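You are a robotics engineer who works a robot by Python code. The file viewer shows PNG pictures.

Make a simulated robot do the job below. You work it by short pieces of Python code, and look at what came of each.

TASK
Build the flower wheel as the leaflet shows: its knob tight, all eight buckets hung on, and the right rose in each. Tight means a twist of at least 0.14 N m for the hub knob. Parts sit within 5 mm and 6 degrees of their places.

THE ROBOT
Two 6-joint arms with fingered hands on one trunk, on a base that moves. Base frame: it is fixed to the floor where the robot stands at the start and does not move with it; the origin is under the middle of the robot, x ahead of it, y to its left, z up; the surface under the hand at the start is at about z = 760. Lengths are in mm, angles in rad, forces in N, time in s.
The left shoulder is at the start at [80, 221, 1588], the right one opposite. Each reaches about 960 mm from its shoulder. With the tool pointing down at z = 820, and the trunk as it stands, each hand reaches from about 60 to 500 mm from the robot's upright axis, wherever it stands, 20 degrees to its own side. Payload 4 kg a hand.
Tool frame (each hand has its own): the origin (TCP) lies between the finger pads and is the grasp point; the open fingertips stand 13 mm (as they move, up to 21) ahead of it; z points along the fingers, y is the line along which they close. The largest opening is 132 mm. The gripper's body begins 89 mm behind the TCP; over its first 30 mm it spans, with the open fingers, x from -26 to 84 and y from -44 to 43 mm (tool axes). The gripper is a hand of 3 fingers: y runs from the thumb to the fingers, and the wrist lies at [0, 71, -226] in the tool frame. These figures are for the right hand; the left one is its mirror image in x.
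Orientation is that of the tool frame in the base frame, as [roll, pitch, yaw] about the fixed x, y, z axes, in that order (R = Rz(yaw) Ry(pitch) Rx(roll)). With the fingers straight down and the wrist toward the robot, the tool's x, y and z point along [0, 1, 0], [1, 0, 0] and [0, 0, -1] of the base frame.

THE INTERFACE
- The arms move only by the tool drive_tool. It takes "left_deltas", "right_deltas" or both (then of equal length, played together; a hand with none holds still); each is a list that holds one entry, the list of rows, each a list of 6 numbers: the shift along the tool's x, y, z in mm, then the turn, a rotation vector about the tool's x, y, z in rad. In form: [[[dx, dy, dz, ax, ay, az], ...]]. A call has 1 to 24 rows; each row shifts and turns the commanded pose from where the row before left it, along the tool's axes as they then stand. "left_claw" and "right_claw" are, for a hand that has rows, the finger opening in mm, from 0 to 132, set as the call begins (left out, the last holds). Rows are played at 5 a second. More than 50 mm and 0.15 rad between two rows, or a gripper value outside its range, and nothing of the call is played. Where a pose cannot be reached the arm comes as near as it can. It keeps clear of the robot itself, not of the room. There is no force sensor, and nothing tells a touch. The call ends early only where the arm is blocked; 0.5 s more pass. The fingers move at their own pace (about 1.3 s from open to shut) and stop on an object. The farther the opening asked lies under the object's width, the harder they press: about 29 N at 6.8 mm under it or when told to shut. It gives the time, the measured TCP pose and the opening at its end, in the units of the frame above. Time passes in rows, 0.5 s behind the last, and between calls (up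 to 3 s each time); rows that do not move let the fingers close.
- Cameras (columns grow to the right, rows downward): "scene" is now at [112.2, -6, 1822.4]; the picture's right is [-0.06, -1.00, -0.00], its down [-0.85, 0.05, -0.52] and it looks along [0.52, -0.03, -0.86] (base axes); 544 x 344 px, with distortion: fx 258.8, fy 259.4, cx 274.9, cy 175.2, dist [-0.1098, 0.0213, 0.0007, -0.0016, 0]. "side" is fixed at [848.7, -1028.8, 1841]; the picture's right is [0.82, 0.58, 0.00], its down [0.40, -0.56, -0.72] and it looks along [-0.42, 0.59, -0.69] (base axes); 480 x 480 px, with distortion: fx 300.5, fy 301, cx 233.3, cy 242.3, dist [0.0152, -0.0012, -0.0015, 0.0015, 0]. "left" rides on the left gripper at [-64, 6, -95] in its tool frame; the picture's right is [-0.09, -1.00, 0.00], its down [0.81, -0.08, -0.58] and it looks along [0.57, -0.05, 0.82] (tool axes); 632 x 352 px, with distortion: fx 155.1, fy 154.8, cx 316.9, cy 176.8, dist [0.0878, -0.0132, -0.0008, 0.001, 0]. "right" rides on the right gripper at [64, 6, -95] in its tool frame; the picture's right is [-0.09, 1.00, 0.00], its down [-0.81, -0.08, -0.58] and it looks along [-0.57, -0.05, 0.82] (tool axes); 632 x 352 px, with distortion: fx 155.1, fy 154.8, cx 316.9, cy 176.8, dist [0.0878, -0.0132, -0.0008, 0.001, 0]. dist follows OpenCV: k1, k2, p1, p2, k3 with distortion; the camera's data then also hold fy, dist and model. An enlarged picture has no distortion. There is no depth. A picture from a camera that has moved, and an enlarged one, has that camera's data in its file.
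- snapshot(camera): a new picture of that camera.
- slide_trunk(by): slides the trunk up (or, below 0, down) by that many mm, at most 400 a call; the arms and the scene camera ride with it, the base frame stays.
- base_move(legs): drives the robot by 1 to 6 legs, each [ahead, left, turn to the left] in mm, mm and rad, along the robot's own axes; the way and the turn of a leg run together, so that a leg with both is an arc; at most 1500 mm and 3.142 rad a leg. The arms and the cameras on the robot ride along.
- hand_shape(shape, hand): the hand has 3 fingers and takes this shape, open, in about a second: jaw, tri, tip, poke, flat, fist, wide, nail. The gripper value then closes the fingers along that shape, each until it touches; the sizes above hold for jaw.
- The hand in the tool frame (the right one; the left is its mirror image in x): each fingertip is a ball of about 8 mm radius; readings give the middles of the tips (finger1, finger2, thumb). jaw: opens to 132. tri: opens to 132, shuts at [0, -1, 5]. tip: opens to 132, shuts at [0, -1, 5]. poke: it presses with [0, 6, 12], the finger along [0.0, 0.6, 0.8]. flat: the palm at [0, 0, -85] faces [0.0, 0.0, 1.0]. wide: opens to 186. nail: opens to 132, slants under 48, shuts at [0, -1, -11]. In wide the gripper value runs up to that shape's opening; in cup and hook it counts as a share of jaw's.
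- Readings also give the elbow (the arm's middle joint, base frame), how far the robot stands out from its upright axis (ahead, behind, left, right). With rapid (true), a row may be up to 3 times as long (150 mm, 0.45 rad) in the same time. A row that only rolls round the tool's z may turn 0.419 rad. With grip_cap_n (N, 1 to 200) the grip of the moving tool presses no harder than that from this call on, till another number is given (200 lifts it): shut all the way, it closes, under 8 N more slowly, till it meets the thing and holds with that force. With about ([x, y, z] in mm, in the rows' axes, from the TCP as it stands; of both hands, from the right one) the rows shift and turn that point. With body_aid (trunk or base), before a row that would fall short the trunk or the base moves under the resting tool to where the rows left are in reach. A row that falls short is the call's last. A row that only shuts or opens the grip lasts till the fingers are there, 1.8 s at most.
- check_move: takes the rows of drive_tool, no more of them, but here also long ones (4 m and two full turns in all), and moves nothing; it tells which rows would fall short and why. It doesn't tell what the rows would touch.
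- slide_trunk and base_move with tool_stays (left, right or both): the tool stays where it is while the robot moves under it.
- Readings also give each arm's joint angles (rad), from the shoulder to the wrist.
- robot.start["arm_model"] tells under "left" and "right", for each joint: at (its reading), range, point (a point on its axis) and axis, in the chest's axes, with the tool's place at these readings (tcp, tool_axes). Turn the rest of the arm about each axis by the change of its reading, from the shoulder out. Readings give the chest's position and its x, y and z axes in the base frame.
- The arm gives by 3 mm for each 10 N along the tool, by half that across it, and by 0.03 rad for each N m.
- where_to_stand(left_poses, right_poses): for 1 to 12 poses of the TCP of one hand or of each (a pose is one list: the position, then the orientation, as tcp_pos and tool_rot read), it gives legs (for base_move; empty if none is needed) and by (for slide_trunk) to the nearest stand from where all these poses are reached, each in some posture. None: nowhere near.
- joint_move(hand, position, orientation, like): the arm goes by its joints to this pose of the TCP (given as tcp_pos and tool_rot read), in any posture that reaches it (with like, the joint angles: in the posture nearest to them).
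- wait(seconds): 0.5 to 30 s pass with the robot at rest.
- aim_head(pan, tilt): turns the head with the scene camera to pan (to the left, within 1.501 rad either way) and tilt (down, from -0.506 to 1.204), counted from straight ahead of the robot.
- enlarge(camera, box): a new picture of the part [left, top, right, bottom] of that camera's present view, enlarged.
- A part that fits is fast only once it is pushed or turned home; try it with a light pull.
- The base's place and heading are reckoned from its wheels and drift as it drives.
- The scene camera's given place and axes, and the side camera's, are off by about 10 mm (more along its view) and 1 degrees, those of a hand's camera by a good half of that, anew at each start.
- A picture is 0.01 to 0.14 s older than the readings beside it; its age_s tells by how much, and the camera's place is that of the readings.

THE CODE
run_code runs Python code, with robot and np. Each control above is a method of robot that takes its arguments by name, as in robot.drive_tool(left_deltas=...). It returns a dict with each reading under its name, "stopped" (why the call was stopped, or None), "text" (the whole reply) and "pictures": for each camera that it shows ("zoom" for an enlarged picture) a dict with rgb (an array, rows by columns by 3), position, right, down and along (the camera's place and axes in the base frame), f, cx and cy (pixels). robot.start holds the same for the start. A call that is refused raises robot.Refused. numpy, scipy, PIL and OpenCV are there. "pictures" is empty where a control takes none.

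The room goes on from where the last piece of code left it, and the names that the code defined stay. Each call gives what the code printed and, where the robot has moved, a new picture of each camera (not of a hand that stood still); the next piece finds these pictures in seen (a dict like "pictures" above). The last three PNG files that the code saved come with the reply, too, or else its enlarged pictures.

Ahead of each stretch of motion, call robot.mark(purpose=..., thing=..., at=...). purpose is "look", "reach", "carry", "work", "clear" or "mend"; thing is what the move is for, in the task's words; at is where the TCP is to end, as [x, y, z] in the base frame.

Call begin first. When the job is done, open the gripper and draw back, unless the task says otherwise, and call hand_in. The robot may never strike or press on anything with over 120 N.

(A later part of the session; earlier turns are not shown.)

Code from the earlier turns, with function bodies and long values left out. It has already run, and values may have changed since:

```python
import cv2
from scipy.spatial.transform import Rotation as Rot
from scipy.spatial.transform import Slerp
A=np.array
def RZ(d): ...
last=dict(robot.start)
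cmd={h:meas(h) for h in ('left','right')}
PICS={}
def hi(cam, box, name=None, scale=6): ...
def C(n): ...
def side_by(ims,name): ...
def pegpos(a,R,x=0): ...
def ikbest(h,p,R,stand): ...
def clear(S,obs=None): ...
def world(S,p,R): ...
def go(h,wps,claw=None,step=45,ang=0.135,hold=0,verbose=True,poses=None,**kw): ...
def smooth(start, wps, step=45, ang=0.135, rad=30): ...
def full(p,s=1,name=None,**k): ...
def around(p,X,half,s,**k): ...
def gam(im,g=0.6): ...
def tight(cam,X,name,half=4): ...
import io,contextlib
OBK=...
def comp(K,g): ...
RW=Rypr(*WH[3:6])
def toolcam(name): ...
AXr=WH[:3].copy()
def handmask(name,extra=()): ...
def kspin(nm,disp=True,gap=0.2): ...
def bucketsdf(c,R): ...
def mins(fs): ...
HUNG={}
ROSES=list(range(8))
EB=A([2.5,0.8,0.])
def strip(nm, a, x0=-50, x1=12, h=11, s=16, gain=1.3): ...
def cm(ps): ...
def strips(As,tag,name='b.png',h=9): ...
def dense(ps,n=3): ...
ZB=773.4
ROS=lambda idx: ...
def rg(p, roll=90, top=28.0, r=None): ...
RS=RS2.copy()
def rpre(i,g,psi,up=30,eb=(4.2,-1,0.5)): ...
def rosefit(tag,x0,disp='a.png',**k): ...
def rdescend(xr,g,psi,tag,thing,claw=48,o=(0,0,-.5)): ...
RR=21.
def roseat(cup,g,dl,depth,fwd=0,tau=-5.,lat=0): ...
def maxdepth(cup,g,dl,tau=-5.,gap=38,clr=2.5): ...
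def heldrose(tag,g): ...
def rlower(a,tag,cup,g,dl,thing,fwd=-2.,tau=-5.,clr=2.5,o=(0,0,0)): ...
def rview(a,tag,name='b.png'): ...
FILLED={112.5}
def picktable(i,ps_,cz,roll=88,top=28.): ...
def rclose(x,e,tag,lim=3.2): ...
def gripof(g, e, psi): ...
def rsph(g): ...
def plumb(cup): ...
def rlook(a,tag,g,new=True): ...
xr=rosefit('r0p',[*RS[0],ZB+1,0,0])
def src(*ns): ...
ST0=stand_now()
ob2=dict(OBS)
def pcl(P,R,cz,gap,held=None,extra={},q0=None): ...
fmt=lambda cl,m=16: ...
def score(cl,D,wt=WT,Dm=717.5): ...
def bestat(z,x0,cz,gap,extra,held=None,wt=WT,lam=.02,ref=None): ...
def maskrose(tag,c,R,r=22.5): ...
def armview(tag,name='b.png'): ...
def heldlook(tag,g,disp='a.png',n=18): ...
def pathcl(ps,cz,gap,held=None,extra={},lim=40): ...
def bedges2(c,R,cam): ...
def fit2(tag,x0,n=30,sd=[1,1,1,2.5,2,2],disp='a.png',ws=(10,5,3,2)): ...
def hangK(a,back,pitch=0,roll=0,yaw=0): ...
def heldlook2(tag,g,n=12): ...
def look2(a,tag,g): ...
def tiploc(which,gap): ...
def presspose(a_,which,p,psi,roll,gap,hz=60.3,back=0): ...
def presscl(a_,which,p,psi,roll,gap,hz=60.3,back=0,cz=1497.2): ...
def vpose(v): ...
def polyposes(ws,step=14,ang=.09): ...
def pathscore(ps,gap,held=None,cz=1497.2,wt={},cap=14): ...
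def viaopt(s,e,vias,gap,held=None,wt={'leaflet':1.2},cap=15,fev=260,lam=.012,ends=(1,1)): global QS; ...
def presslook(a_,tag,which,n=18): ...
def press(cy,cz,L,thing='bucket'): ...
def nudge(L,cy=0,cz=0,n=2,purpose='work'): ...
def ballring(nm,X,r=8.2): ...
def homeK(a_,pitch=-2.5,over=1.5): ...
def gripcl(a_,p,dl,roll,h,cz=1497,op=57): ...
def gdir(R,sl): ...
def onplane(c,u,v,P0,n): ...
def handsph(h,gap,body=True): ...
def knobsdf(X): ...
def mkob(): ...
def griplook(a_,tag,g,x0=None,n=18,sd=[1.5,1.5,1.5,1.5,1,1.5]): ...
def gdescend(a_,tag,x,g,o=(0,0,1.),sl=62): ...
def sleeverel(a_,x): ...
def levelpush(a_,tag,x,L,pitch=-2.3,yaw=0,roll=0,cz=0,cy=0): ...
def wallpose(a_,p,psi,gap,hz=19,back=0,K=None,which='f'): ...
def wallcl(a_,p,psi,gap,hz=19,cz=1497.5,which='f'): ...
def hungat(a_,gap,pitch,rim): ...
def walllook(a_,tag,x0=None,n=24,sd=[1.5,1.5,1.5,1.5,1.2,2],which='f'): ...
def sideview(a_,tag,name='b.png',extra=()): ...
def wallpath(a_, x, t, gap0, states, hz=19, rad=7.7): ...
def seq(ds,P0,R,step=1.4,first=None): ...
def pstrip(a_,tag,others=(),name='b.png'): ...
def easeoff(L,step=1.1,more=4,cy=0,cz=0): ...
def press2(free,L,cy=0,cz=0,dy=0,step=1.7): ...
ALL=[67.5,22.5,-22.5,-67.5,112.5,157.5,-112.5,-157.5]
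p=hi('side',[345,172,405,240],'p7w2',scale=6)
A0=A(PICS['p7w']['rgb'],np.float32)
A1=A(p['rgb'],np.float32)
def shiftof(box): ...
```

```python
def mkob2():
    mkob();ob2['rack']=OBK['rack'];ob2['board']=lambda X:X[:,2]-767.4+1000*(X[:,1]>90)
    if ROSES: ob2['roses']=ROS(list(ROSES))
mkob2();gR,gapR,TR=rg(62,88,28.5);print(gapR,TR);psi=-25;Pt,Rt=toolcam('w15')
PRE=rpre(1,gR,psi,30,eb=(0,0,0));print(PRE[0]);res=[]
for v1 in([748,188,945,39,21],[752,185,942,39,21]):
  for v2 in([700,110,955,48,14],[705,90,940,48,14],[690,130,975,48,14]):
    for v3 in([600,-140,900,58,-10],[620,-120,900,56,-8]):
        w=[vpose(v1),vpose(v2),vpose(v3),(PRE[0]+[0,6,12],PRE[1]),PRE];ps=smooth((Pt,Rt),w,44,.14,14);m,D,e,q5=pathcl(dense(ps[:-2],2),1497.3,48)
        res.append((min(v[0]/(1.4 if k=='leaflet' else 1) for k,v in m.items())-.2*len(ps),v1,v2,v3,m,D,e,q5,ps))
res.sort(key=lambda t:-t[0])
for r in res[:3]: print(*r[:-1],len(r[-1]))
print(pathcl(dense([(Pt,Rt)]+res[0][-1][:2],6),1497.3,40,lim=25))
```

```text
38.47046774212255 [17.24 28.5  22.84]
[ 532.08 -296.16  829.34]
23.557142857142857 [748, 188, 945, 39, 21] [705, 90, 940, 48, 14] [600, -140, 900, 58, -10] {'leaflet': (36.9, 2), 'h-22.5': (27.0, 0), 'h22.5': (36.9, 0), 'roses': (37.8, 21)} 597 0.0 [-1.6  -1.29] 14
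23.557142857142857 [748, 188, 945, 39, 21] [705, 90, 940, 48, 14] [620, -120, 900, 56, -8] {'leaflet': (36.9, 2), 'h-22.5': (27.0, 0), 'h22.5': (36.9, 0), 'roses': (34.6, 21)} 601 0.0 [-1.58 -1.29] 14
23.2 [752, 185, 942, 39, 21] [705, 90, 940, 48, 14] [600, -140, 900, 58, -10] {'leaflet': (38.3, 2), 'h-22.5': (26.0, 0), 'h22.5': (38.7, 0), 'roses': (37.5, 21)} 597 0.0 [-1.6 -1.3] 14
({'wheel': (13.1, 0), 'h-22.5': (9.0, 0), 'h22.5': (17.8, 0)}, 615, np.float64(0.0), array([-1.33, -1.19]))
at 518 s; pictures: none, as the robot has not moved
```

```python
eb=A([4.5,-1.8,.3]);ps=[(P-eb,R) for P,R in res[0][-1]];t=cm(ps);assert 'every row' in t
robot.mark(purpose='reach',thing='pink rose',at=[float(v) for v in ps[-1][0]]);go('left',None,poses=ps,claw=49)
xr=rosefit('r1p',A([*RS[1],ZB]));print(xr,xr[:3]-[*RS[1],ZB],toolcam('r1p')[0]-cmd['left'][0])
```

```text
every row is in reach
left fingertips at the last pose, as now bent (base frame): [[518.0, -313.0, 817.0], [537.0, -321.0, 828.0], [545.0, -274.0, 823.0]]
left cmd [ 527.58 -294.36  829.04] err [ 5.67 -4.27  3.56] rot err [-0.18 -0.03  0.01] gap 48.7 t 521.6 chest z 1498.4
Traceback (most recent call last):
  File "code392", line 3, in <module>
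    xr=rosefit('r1p',A([*RS[1],ZB]));print(xr,xr[:3]-[*RS[1],ZB],toolcam('r1p')[0]-cmd['left'][0])
  File "code271", line 11, in rosefit
    lpic(rosebox(A(x0[:3])),tag);handmask(tag);x,L=rfit([tag],x0,**k)
                                                   ~~~~^^^^^^^^^^^^^^
  File "code270", line 12, in rfit
    S={nm:rsil(nm,*pose(x1)) for nm in names};m=lambda x:[(nm,pose(x)[0]+S[nm]@pose(x)[1].T) for nm in names]
                   ~~~~^^^^
  File "code270", line 8, in <lambda>
    pose=lambda x:(A(x[:3]),RX(x[3])@RY(x[4]));res=[];rs=np.random.RandomState(0)
                               ~^^^
IndexError: index 3 is out of bounds for axis 0 with size 3
at 522 s; pictures: scene, left, side, 3200_zoom.png, 3201_zoom.png
```

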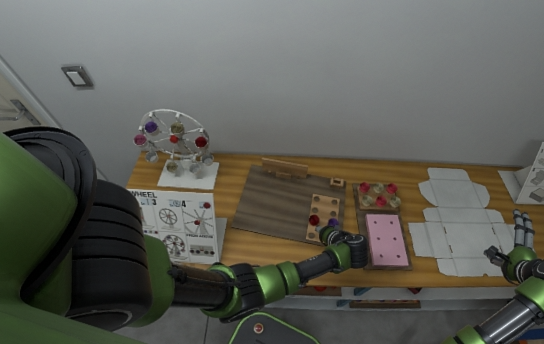

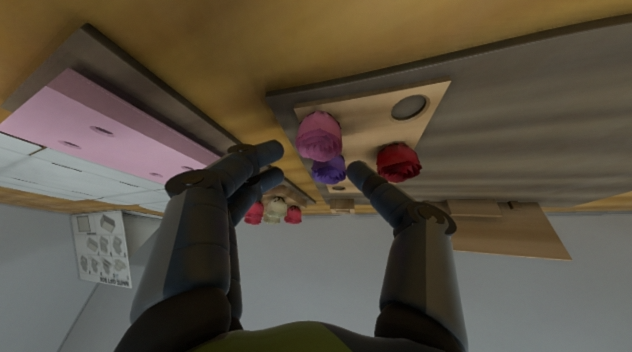

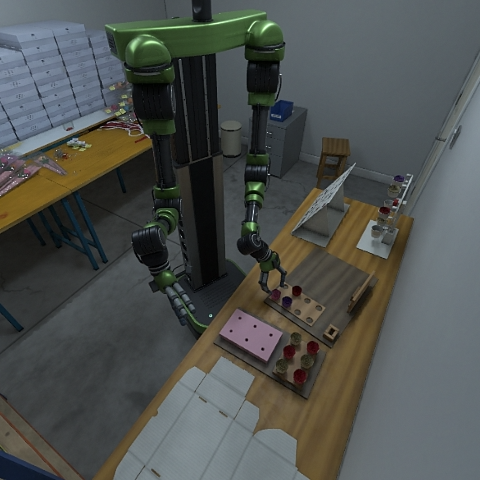

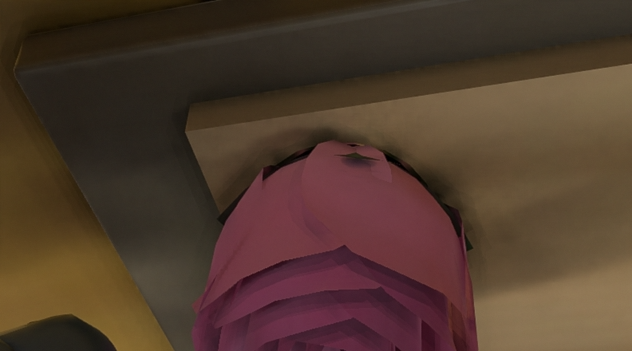

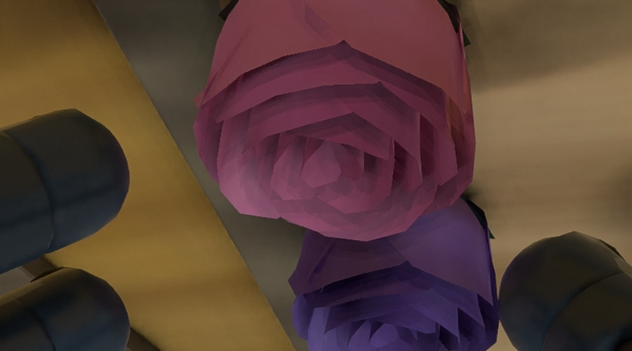

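```python
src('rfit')
xr=rosefit('r1p',A([*RS[1],ZB,0,0]));print(xr,xr[:3]-[*RS[1],ZB],toolcam('r1p')[0]-cmd['left'][0])
```

```text
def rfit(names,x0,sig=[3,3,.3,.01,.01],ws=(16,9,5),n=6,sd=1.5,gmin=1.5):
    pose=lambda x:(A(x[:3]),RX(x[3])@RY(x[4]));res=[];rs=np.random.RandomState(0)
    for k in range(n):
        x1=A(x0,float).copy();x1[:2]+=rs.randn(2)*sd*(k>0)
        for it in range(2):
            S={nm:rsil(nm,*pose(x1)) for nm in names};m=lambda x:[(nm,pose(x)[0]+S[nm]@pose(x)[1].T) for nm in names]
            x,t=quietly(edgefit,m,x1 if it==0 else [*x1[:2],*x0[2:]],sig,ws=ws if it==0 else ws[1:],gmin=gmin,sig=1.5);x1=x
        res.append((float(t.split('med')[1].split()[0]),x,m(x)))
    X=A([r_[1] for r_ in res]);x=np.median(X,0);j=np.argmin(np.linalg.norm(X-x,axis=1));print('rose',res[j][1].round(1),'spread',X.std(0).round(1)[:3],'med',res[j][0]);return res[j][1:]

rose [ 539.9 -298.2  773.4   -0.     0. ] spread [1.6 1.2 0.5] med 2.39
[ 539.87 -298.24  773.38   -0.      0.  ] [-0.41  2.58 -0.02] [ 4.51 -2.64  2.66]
at 522 s; pictures: a.png
```

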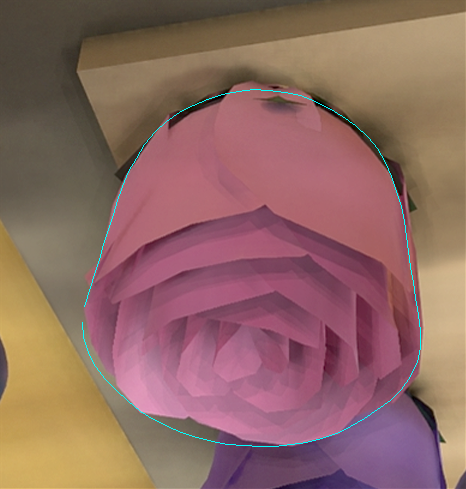

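```python
x,e=rdescend(xr,gR,psi,'r1p','pink rose',claw=49)
```

```text
left cmd [ 533.74 -294.01  797.06] err [ 7.81 -4.76  0.34] rot err [-0.18 -0.03  0.01] gap 48.7 t 522.9 chest z 1498.4
rose [ 539.3 -297.7  774.5    0.    -0. ] spread [1.8 0.7 0.6] med 0.97
tool-ideal (fwd,left,up) [ 2.2 -0.6 -3.5]
at 523 s; pictures: scene, left, side, b.png
```

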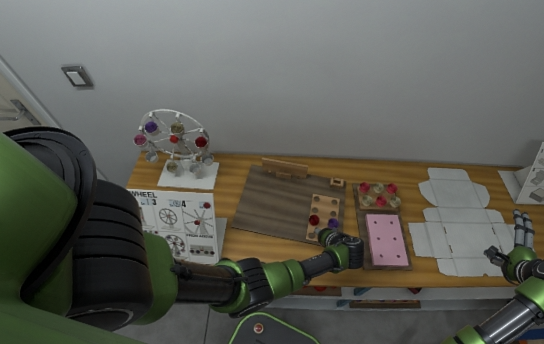

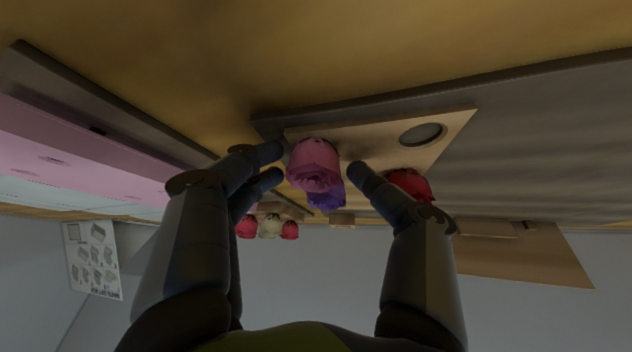

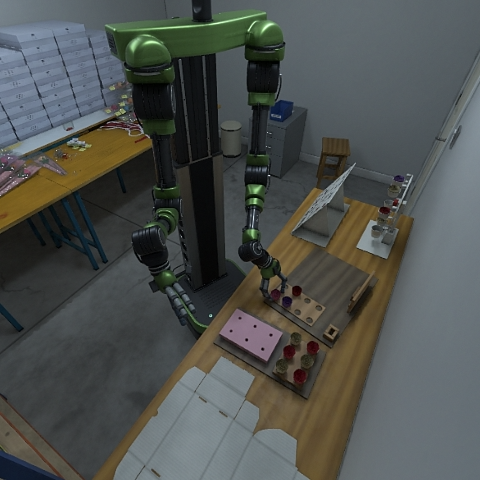

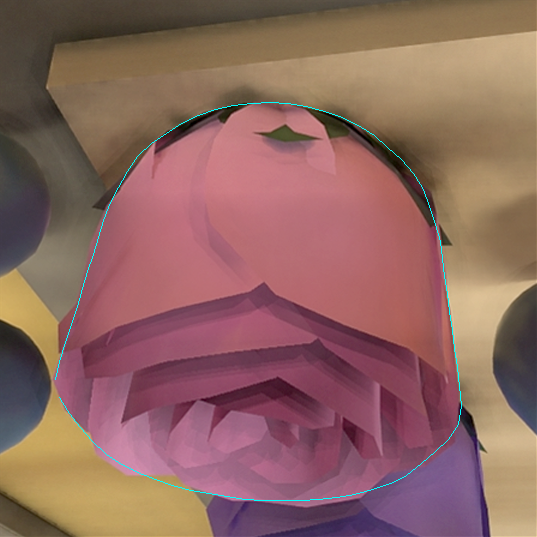

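```python
P,R=cmd['left'];go('left',None,poses=[(P+RZ(psi)@[-1.6,.4,2.4],R)])
x=rosefit('r1pg',x,disp='b.png');Pt,Rt=toolcam('r1pg');e=RZ(-psi)@(Pt-comp((A(x[:3]),RZ(psi)),gR)[0]);print('tool-ideal',e.round(1))
```

```text
left cmd [ 532.46 -292.97  799.46] err [ 4.6  -4.38 -0.66] rot err [-0.16  0.03  0.07] gap 48.7 t 523.4 chest z 1498.4
rose [ 537.5 -297.2  775.     0.    -0. ] spread [1.2 0.7 0.5] med 1.39
tool-ideal [ 1.  -0.  -2.4]
at 523 s; pictures: scene, side, b.png
```

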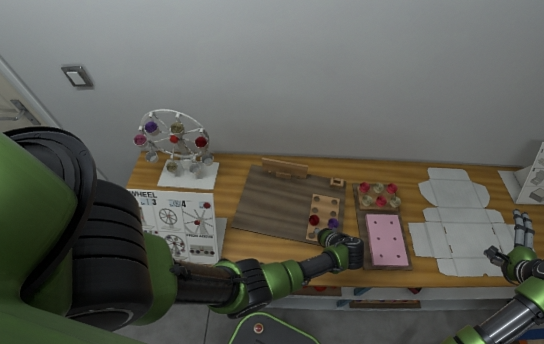

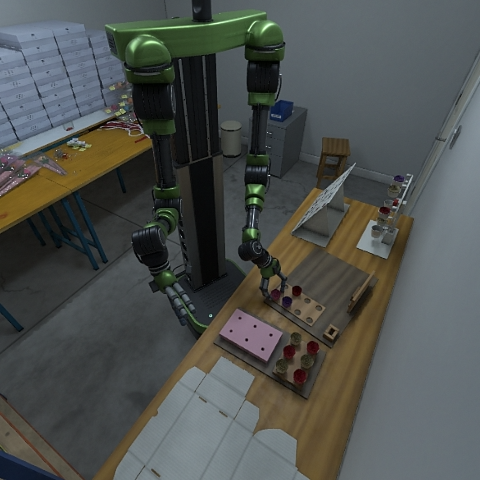

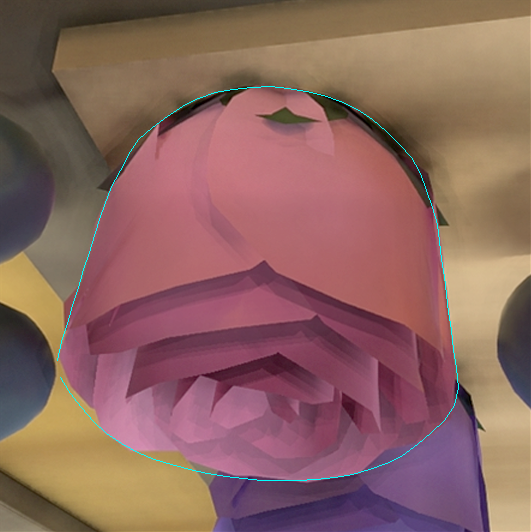

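```python
e[2]=-1.6;rclose(x,e,'r1c');gk=gripof(gR,e,psi)
a=-22.5
def placecl(a_,g,dl,tau=-5.,cz=1498.):
    dep=maxdepth(HUNG[a_],g,dl,tau);m={}
    for d_,f_ in((dep,-2),(-11,-10)):
        P,R=roseat(HUNG[a_],g,dl,d_,f_,tau);cl,D,e_,q=pcl(P,R,cz,48 if d_>0 else 38,held=None,q0=ikbest('left',P,R,(ST0[0],ST0[1],cz,ST0[3]))[0]);cl.pop('h%g'%a_)
        cl['Hother']=clear(world(rsph(g),P,R),{'o':mins([f for k,f in ob2.items() if k[0]=='h' and k!='h%g'%a_])})['o']
        for k,v in cl.items(): m[k]=min(v,m.get(k,1e9))
    return dep,fmt(m,24),round(D),q[4].round(2)
for tau in(-5,-8):
    for dl in(-25,-15,-5,5,15): print(tau,dl,*placecl(a,gk,dl,tau))
```

```text
left cmd [ 532.46 -292.97  799.46] err [ 4.9  -4.28 -0.46] rot err [-0.16  0.03 -0.04] gap 39.0 t 524.3 chest z 1498.4
[[-12.3, 26.6, 5.2], [12.0, 27.2, 5.1], [-0.5, -27.3, 3.5]]
grip [-2.   0.8 25.2] ring r 28.2 tip heights [15.3 26.8 21.5]
-5 -25 5.5 {'h22.5': 10, 'h67.5': 18, 'Hother': 22} 569 -0.86
-5 -15 5.5 {'h22.5': 10, 'Hother': 22} 569 -0.96
-5 -5 5.5 {'h22.5': 10, 'Hother': 22} 572 -1.08
-5 5 5.5 {'wheel': 22, 'h22.5': 10, 'Hother': 22} 579 -1.22
-5 15 5.0 {'wheel': 17, 'h22.5': 9, 'Hother': 22} 588 -1.36
-8 -25 4.5 {'h22.5': 14, 'h67.5': 24, 'Hother': 22} 566 -0.8
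-8 -15 5.0 {'h22.5': 15, 'Hother': 22} 565 -0.9
-8 -5 5.0 {'h22.5': 15, 'Hother': 22} 568 -1.03
-8 5 5.0 {'wheel': 22, 'h22.5': 14, 'Hother': 22} 574 -1.17
-8 15 5.0 {'wheel': 17, 'h22.5': 10, 'Hother': 22} 583 -1.32
at 524 s; pictures: scene, left, side, a.png
```

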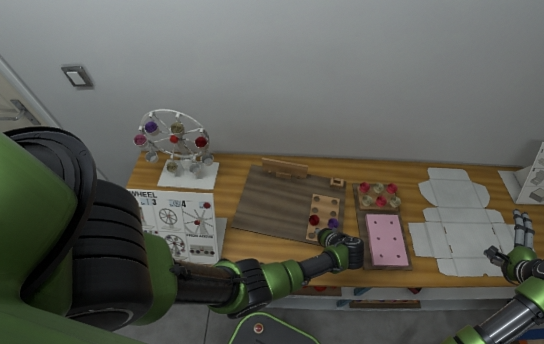

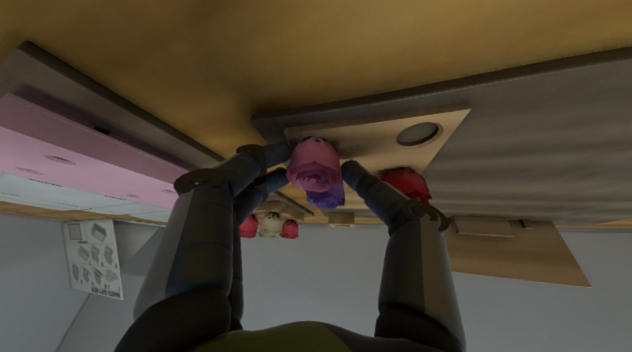

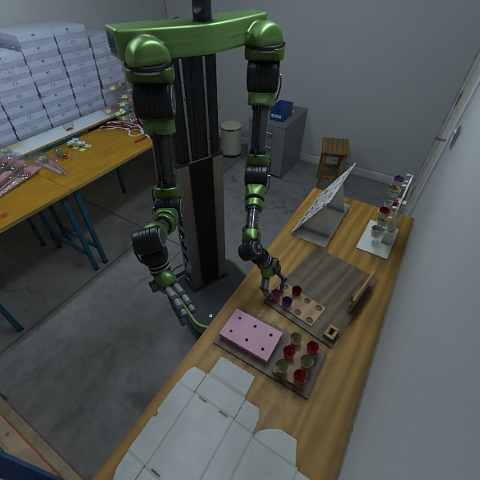

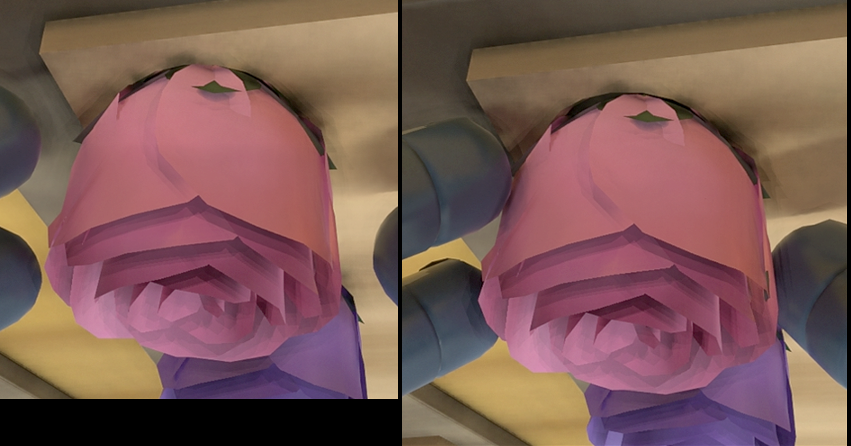

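```python
dl,tau=-12,-6.5;ROSES.remove(1);mkob2();Pt,Rt=toolcam('r1c');HR=rsph(gk);PH,RH=roseat(HUNG[a],gk,dl,-11,-10,tau);print(PH);res=[]
S_=Slerp([0,1],Rot.from_matrix([Rt,RH]));lift=[(Pt+[0,0,9],Rt),(Pt+[0,0,30],Rt)]
for v2 in([590,-200,880],[570,-220,885]):
  for v3 in([690,60,950],[700,100,955],[690,130,960]):
    for v4 in([728,205,955],[722,190,957],[735,215,953]):
        w=[(Pt+[5,8,62],Rt),(A(v2,float),S_(.25).as_matrix()),(A(v3,float),S_(.85).as_matrix()),(A(v4,float),RH),(PH+[-8,-1,1],RH)];ps=smooth(lift[-1],w,44,.14,20)+[(PH,RH)];m,D,e_,q5=pathcl(dense(ps[:-2],2),1498,39,held=HR)
        res.append((min(v[0]/(1.4 if k=='leaflet' else 1) for k,v in m.items())-.2*len(ps),v2,v3,v4,m,D,e_,q5,ps))
res.sort(key=lambda t:-t[0])
for r in res[:2]: print(*r[:-1],len(r[-1]))
print(pathcl(dense(res[0][-1][-4:],3),1498,39,held=HR,lim=25))
```

```text
[753.38 221.75 947.6 ]
11.928571428571429 [590, -200, 880] [690, 60, 950] [735, 215, 953] {'leaflet': (20.9, 19), 'h-22.5': (32.0, 23), 'h22.5': (20.2, 23), 'roses': (39.3, 0), 'Hh-22.5': (22.8, 23), 'Hh22.5': (27.5, 23), 'Hroses': (27.1, 0)} 607 0.0 [-1.56 -1.03] 15
11.928571428571429 [570, -220, 885] [690, 60, 950] [735, 215, 953] {'leaflet': (20.9, 19), 'h-22.5': (32.0, 23), 'h22.5': (20.2, 23), 'Hh-22.5': (22.8, 23), 'Hh22.5': (27.5, 23), 'Hroses': (31.0, 0)} 603 0.0 [-1.58 -1.03] 15
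({'h-22.5': (20.0, 8), 'h22.5': (17.7, 8), 'Hwheel': (14.0, 8), 'Hh-22.5': (6.0, 8), 'Hh22.5': (21.2, 5)}, 567, np.float64(0.0), array([-1.07, -0.97]))
at 524 s; pictures: none, as the robot has not moved
```

```python
e0=Pt-cmd['left'][0];eb=A([5.3,-2.8,-.8]);pw=lift+res[1][-1];n=len(pw);ps=[(P-(e0+(eb-e0)*i/(n-1)),R) for i,(P,R) in enumerate(pw)];t=cm(ps);assert 'every row' in t
robot.mark(purpose='carry',thing='pink rose',at=[float(v) for v in ps[-1][0]]);go('left',None,poses=ps)
cup,gk2=rlook(a,'r1h',gk)
```

```text
every row is in reach
left fingertips at the last pose, as now bent (base frame): [[741.0, 201.0, 936.0], [761.0, 197.0, 949.0], [758.0, 253.0, 943.0]]
left cmd [748.08 224.55 948.4 ] err [ 3.55 -3.2  -2.7 ] rot err [-0.16 -0.09 -0.23] gap 37.6 t 529.0 chest z 1497.0
cup - nominal [(48, [0.5, -0.6, -0.7]), (48, [0.5, -0.6, -0.7]), (48, [0.5, -0.6, -0.7]), (48, [0.5, -0.6, -0.7])]
rose image shift [2.5 0.2 0.1] rose bottom rel. to rim centre [-11.    0.5  11. ]
at 529 s; pictures: scene, left, side, a.png, b.png
```

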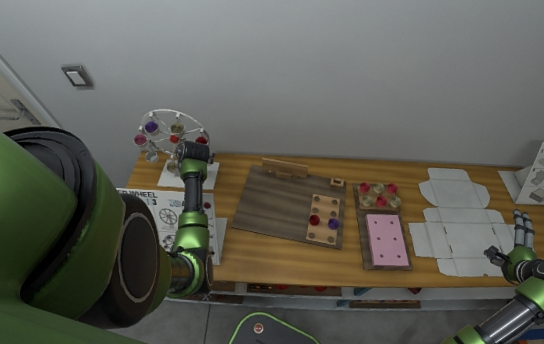

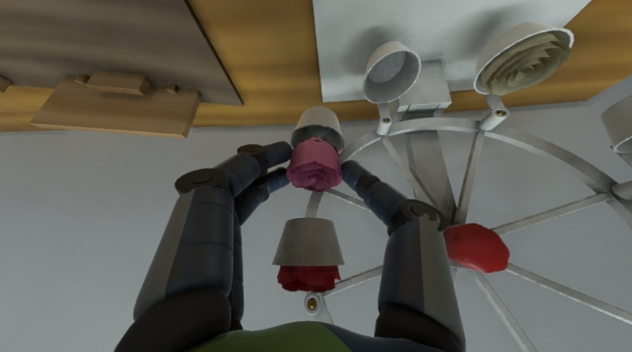

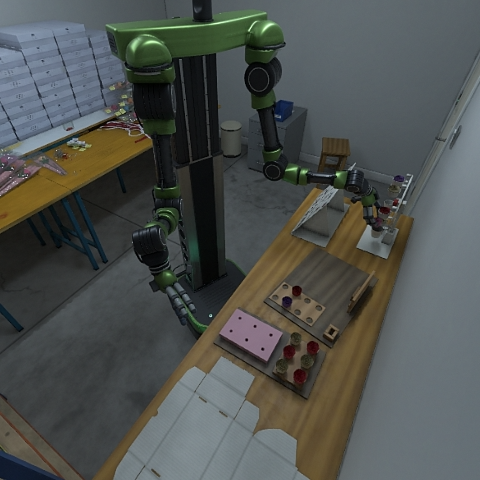

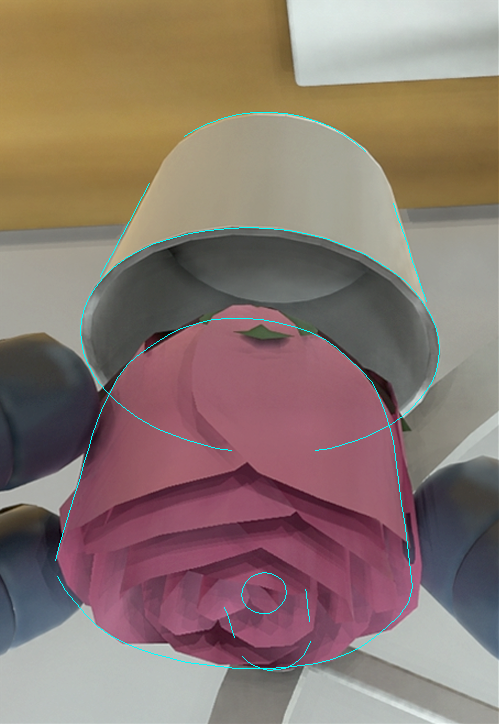

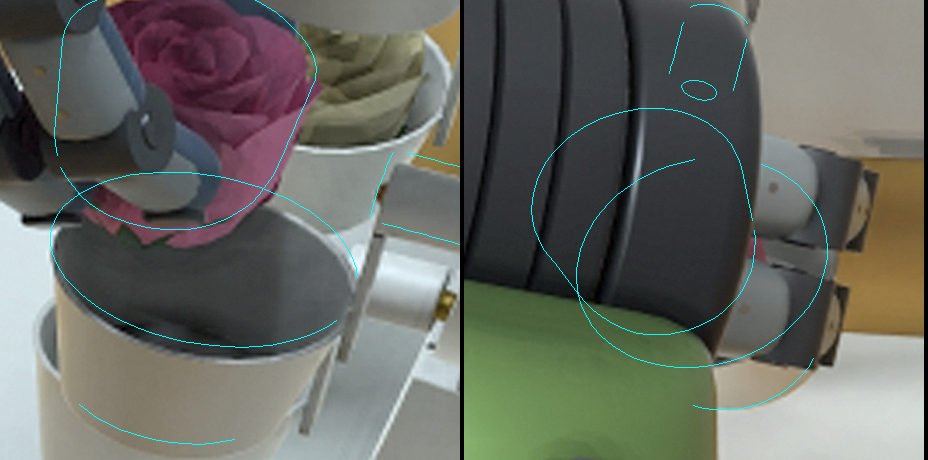

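```python
rlower(a,'r1h',plumb(cup),gk2,dl,'pink rose',fwd=-1.5,tau=tau,clr=2.0,o=(0,-.6,0));rview(a,'r1i','a.png')
handmask('r1i');Pt,Rt=toolcam('r1i');T=Pt+A(last['left_fingertips'])@Rt.T;print('tips to cup',(bucketsdf(*cup)(T)-8.3).round(1),(cup[1].T@(heldrose('r1i',gk2)[0]-cup[0])).round(1))
```

```text
depth 5.5
move [ 11.2  -1.  -15.5] [0. 0. 0.]
left cmd [759.32 223.55 932.93] err [ 4.91 -2.37 -1.33] rot err [-0.16 -0.09 -0.23] gap 37.6 t 529.8 chest z 1496.3
tips to cup [ 3.  14.2  8.5] [-0.9 -0.8 23.5]
at 530 s; pictures: scene, left, side, a.png
```

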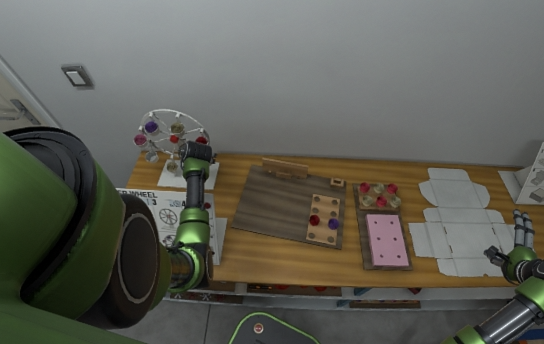

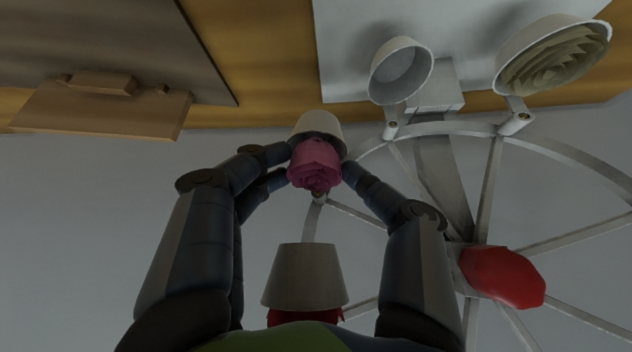

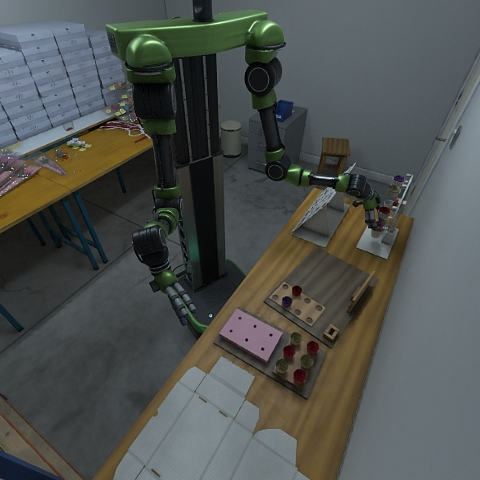

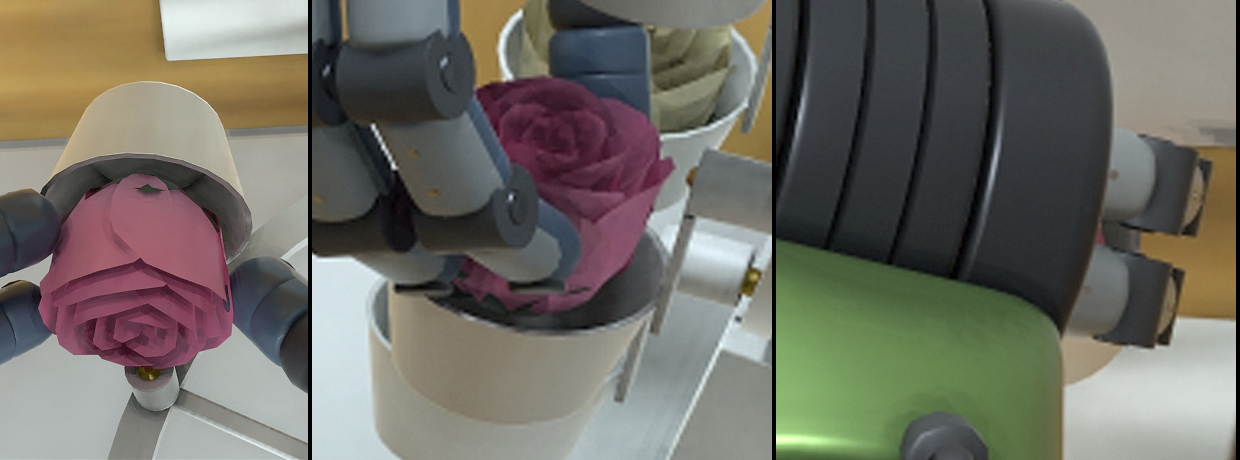

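```python
robot.mark(purpose='clear',thing='pink rose',at=[float(v) for v in cmd['left'][0]]);go('left',None,poses=[cmd['left']],claw=48)
FILLED.add(a);rview(a,'r1j','a.png');strips(ALL,'k20','b.png')
```

```text
left cmd [759.32 223.55 932.93] err [ 5.01 -3.07 -2.03] rot err [-0.16 -0.09 -0.23] gap 47.2 t 530.8 chest z 1496.3
at 531 s; pictures: scene, left, side, a.png, b.png
```

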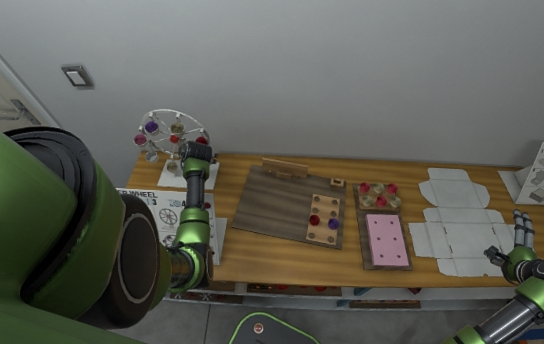

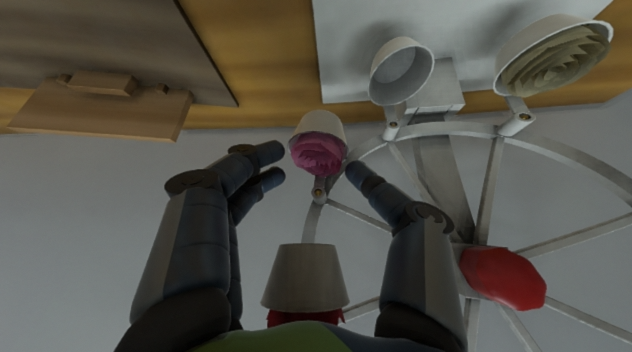

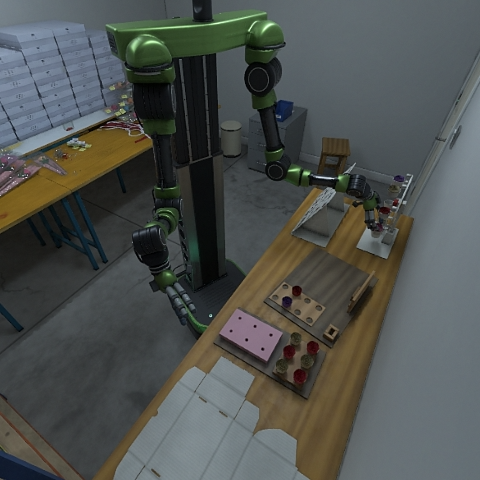

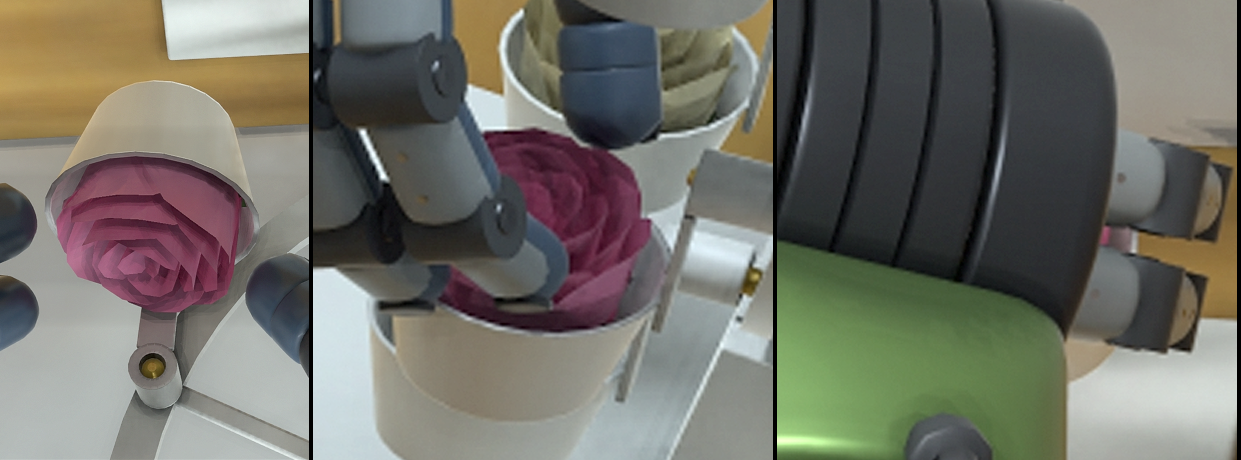

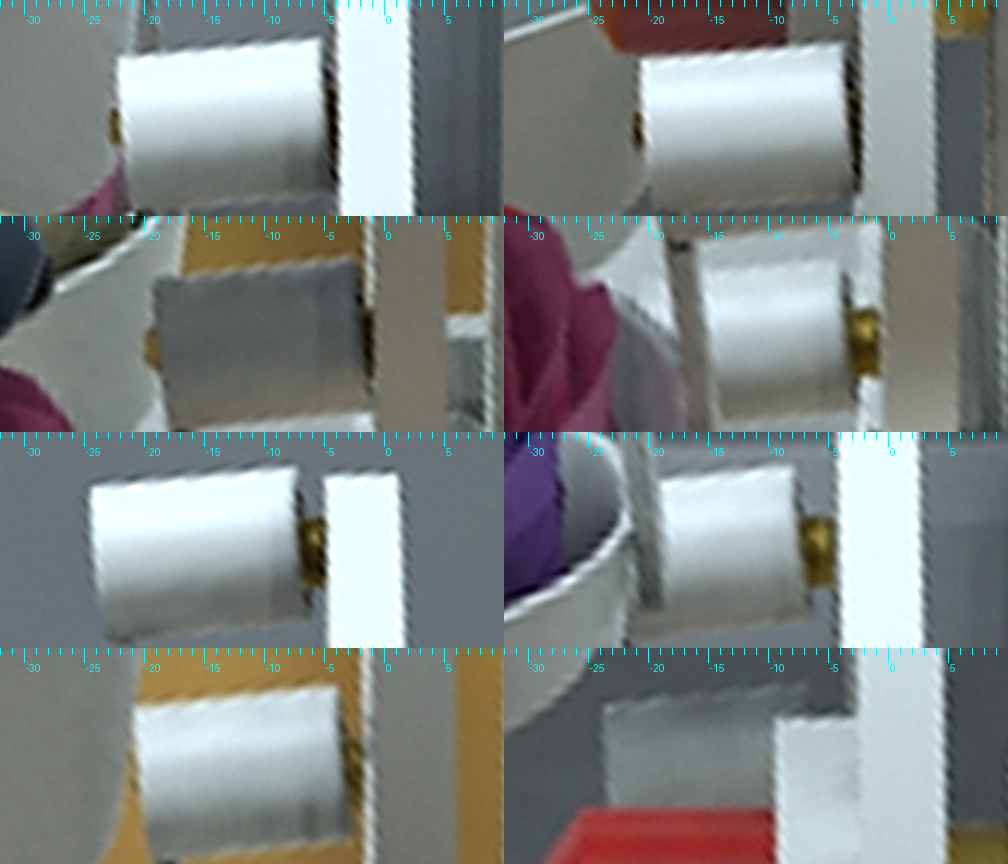

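```python
def hungh(a_,gap,pitch,rim): c_,R_=hungat(a_,gap,pitch,rim);return c_+[-.9,1.2,1.],R_
HUNG[-157.5]=hungh(-157.5,3.5,-7.3,-2.4);HUNG[157.5]=hungh(157.5,2.6,-7.2,-4.2);HUNG[112.5]=hungh(112.5,2.1,-6.8,-4.9);mkob2();a=-157.5
for p,psi in((36,18),(38,12),(38,22),(41,0),(41,12),(36,26)): print(p,psi,fmt(presscl(a,'t',p,psi,90,28,47)[0],25),fmt(presscl(a,'t',p,psi,90,28,47,back=7)[0],25))
Pt,Rt=toolcam('r1j')
for sl in(25,40,55): print(sl,pathcl([(Pt+[0,0,min(u/3,3)]+u*gdir(Rt,sl),Rt) for u in range(3,50,4)],1496.3,47,lim=20)[0])
```

```text
36 18 {'leaflet': 17, 'wheel': 7, 'knob': 24, 'h157.5': 11, 'own': 9} {'leaflet': 13, 'wheel': 12, 'h157.5': 16, 'own': 14}
38 12 {'leaflet': 18, 'wheel': 11, 'h157.5': 10, 'own': 9} {'leaflet': 15, 'wheel': 16, 'h157.5': 15, 'own': 14}
38 22 {'wheel': 5, 'knob': 21, 'h157.5': 9, 'h112.5': 24, 'own': 9} {'wheel': 9, 'knob': 24, 'h157.5': 14, 'own': 15}
41 0 {'leaflet': 22, 'wheel': 11, 'h157.5': 8, 'own': 7} {'leaflet': 20, 'wheel': 17, 'h157.5': 13, 'own': 13}
41 12 {'wheel': 11, 'h157.5': 7, 'own': 8} {'wheel': 16, 'h157.5': 13, 'own': 14}
36 26 {'wheel': 4, 'knob': 20, 'h157.5': 11, 'h112.5': 23, 'own': 10} {'leaflet': 24, 'wheel': 7, 'knob': 22, 'h157.5': 16, 'own': 15}
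25 {'h-22.5': (3.4, 0), 'h22.5': (15.1, 0)}
40 {'h-22.5': (3.6, 0), 'h22.5': (14.9, 0)}
55 {'h-22.5': (3.8, 0), 'h22.5': (11.7, 11)}
at 531 s; pictures: none, as the robot has not moved
```

```python
ex=[(Pt+[0,0,3]+u*gdir(Rt,42),Rt) for u in(4,18,40)];pp=presspose(a,'t',38,11,90,28,47,6);print(ex[-1][0],pp[0])
ws=viaopt(ex[-1],pp,[[705,260,970,55,-5],[712,400,960,50,6],[735,432,945,42,10]],36,fev=500,cap=16)
```

```text
[734.29 225.75 961.27] [768.94 439.46 933.42]
[[713.0, 276.0, 952.0, 55.0, -8.0], [743.0, 400.0, 949.0, 44.0, 6.0], [744.0, 421.0, 941.0, 42.0, 9.0]] ({'leaflet': (16.8, 28), 'wheel': (14.9, 28), 'h-157.5': (12.1, 28), 'h22.5': (15.1, 0), 'h157.5': (15.1, 28)}, 643, np.float64(0.0), array([-0.99, -0.57]))
at 531 s; pictures: none, as the robot has not moved
```

```python
e0=Pt-cmd['left'][0];eb=A([5.3,-2.4,-.8]);pw=smooth(ws[0],ws[1:-1]+[(pp[0]+[-7,-4,2],pp[1])],42,.135,16)+[pp];print(pathcl(dense([ws[0]]+pw,3),1496.3,36,lim=22))
robot.mark(purpose='clear',thing='pink rose',at=[float(v) for v in ex[-1][0]-e0]);go('left',None,poses=[(P-e0,R) for P,R in ex])
ps=[(P-eb,R) for P,R in pw];robot.mark(purpose='reach',thing='bucket',at=[float(v) for v in ps[-1][0]]);go('left',None,poses=ps,claw=29)
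x,t=walllook(a,'w16',which='t');tight('side',AXr+RW@pegpos(a,130,-22),'w16d');strip('w16d',a,x0=-45,x1=12,h=26,s=11).save('b.png')
```

```text
({'leaflet': (13.9, 17), 'wheel': (10.5, 20), 'h-157.5': (6.2, 20), 'h22.5': (15.4, 0), 'h157.5': (14.7, 20)}, 650, np.float64(0.0), array([-0.98, -0.55]))
left cmd [729.94 228.07 962.69] err [ 4.81 -3.24 -4.19] rot err [ 0.04 -0.02 -0.05] gap 47.3 t 531.9 chest z 1497.2
left cmd [763.64 441.86 934.22] err [ 6.32 -1.1  -2.82] rot err [-0.27 -0.02 -0.29] gap 28.9 t 533.9 chest z 1497.1
[760.93 458.57 883.57   1.07  -7.5   -3.9 ] [126, 125, 123, 122, 122, 121, 120, 120]
moved [-2.3 -3.7  1.3 -0.6 -0.2 -3.9] tip [12.   1.9 46. ] gap to wall -26.3 tool err [ 4.5 -1.1 -1.2]
sleeve rear - peg root [-9.3  0.9  1.7] roll,pitch,yaw [-3.67 -7.58 -0.85]
at 534 s; pictures: scene, left, side, a.png, b.png
```

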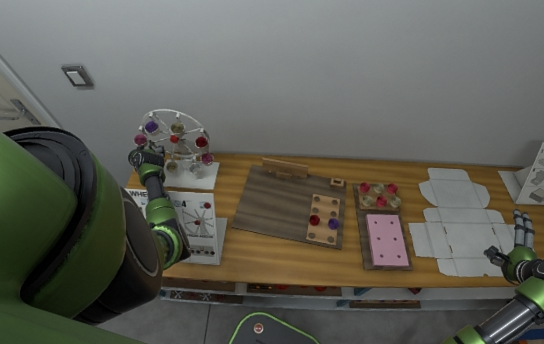

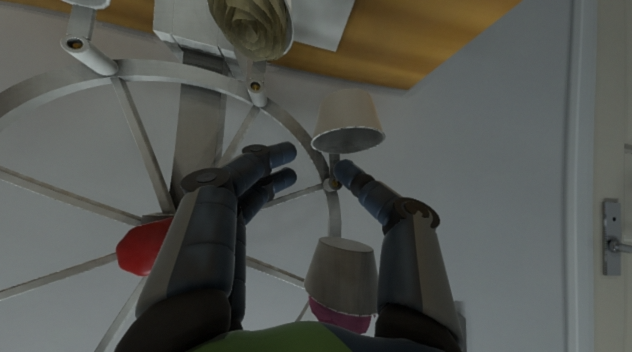

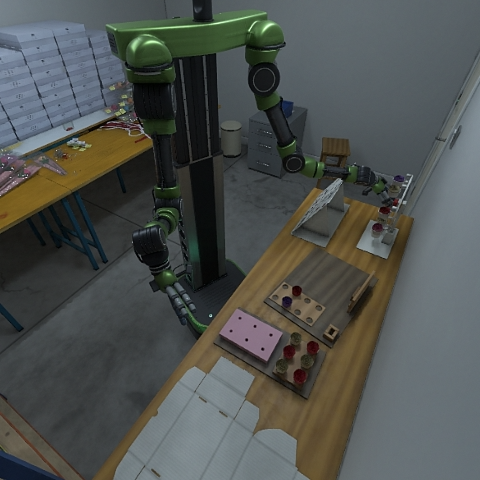

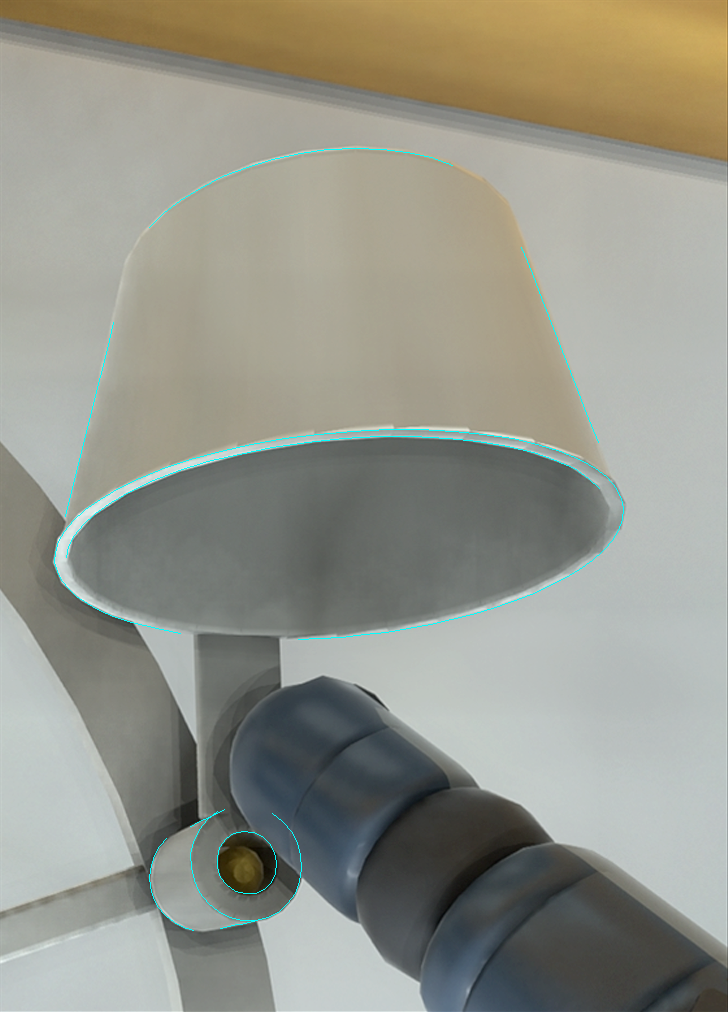

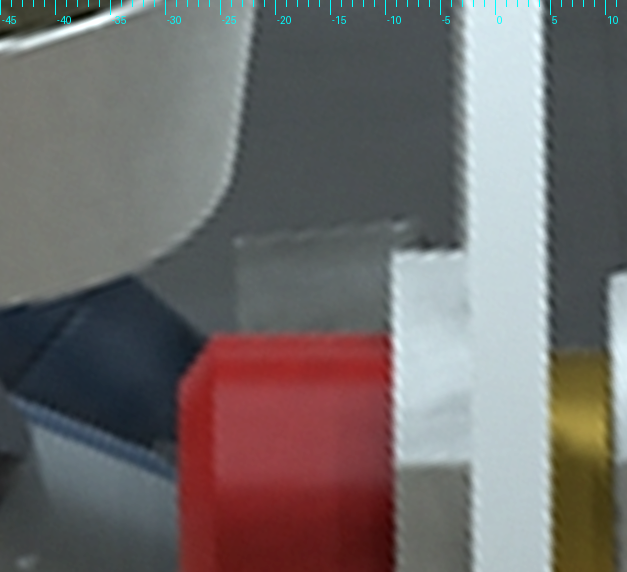

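```python
P,R=cmd['left'];V=[(4.3,-2,1.3),(6,-1.8,1.4),(7.7,-1.4,1.6),(9.3,-1,2.1),(10.7,-.6,2.9),(12,-.3,3.7),(13.2,-.1,4.3)];ps=[(P+RW@A(v),R) for v in V]
print(pathcl([(ps[-1][0]+toolcam('w16')[0]-P,R)],1497.1,29,lim=20))
robot.mark(purpose='work',thing='bucket',at=[float(v) for v in ps[-1][0]]);go('left',None,poses=ps)
pstrip(a,'w17',(157.5,-112.5));x,t=walllook(a,'w17',x0=x+[5,2,1,0,1,2],which='t',n=36,sd=[2,2,2,2,2,3])
```

```text
({'wheel': (-2.5, 0), 'h-157.5': (-7.2, 0), 'h157.5': (3.4, 0)}, 656, np.float64(0.0), array([-0.55, -0.55]))
left cmd [776.84 442.14 938.53] err [ 4.92 -2.44 -4.43] rot err [-0.27 -0.02 -0.18] gap 29.0 t 535.5 chest z 1497.1
[767.46 459.34 885.99  -0.28  -6.2   -4.96] [113, 112, 109, 109, 108, 108, 108, 108]
moved [ 1.5 -1.2  1.4 -1.3  0.3 -3.1] tip [17.   1.1 46.5] gap to wall -21.5 tool err [ 3.9 -1.6 -2.3]
sleeve rear - peg root [-1.3  1.6  3.3] roll,pitch,yaw [-4.83 -6.24 -2.21]
at 536 s; pictures: scene, left, side, b.png, a.png
```

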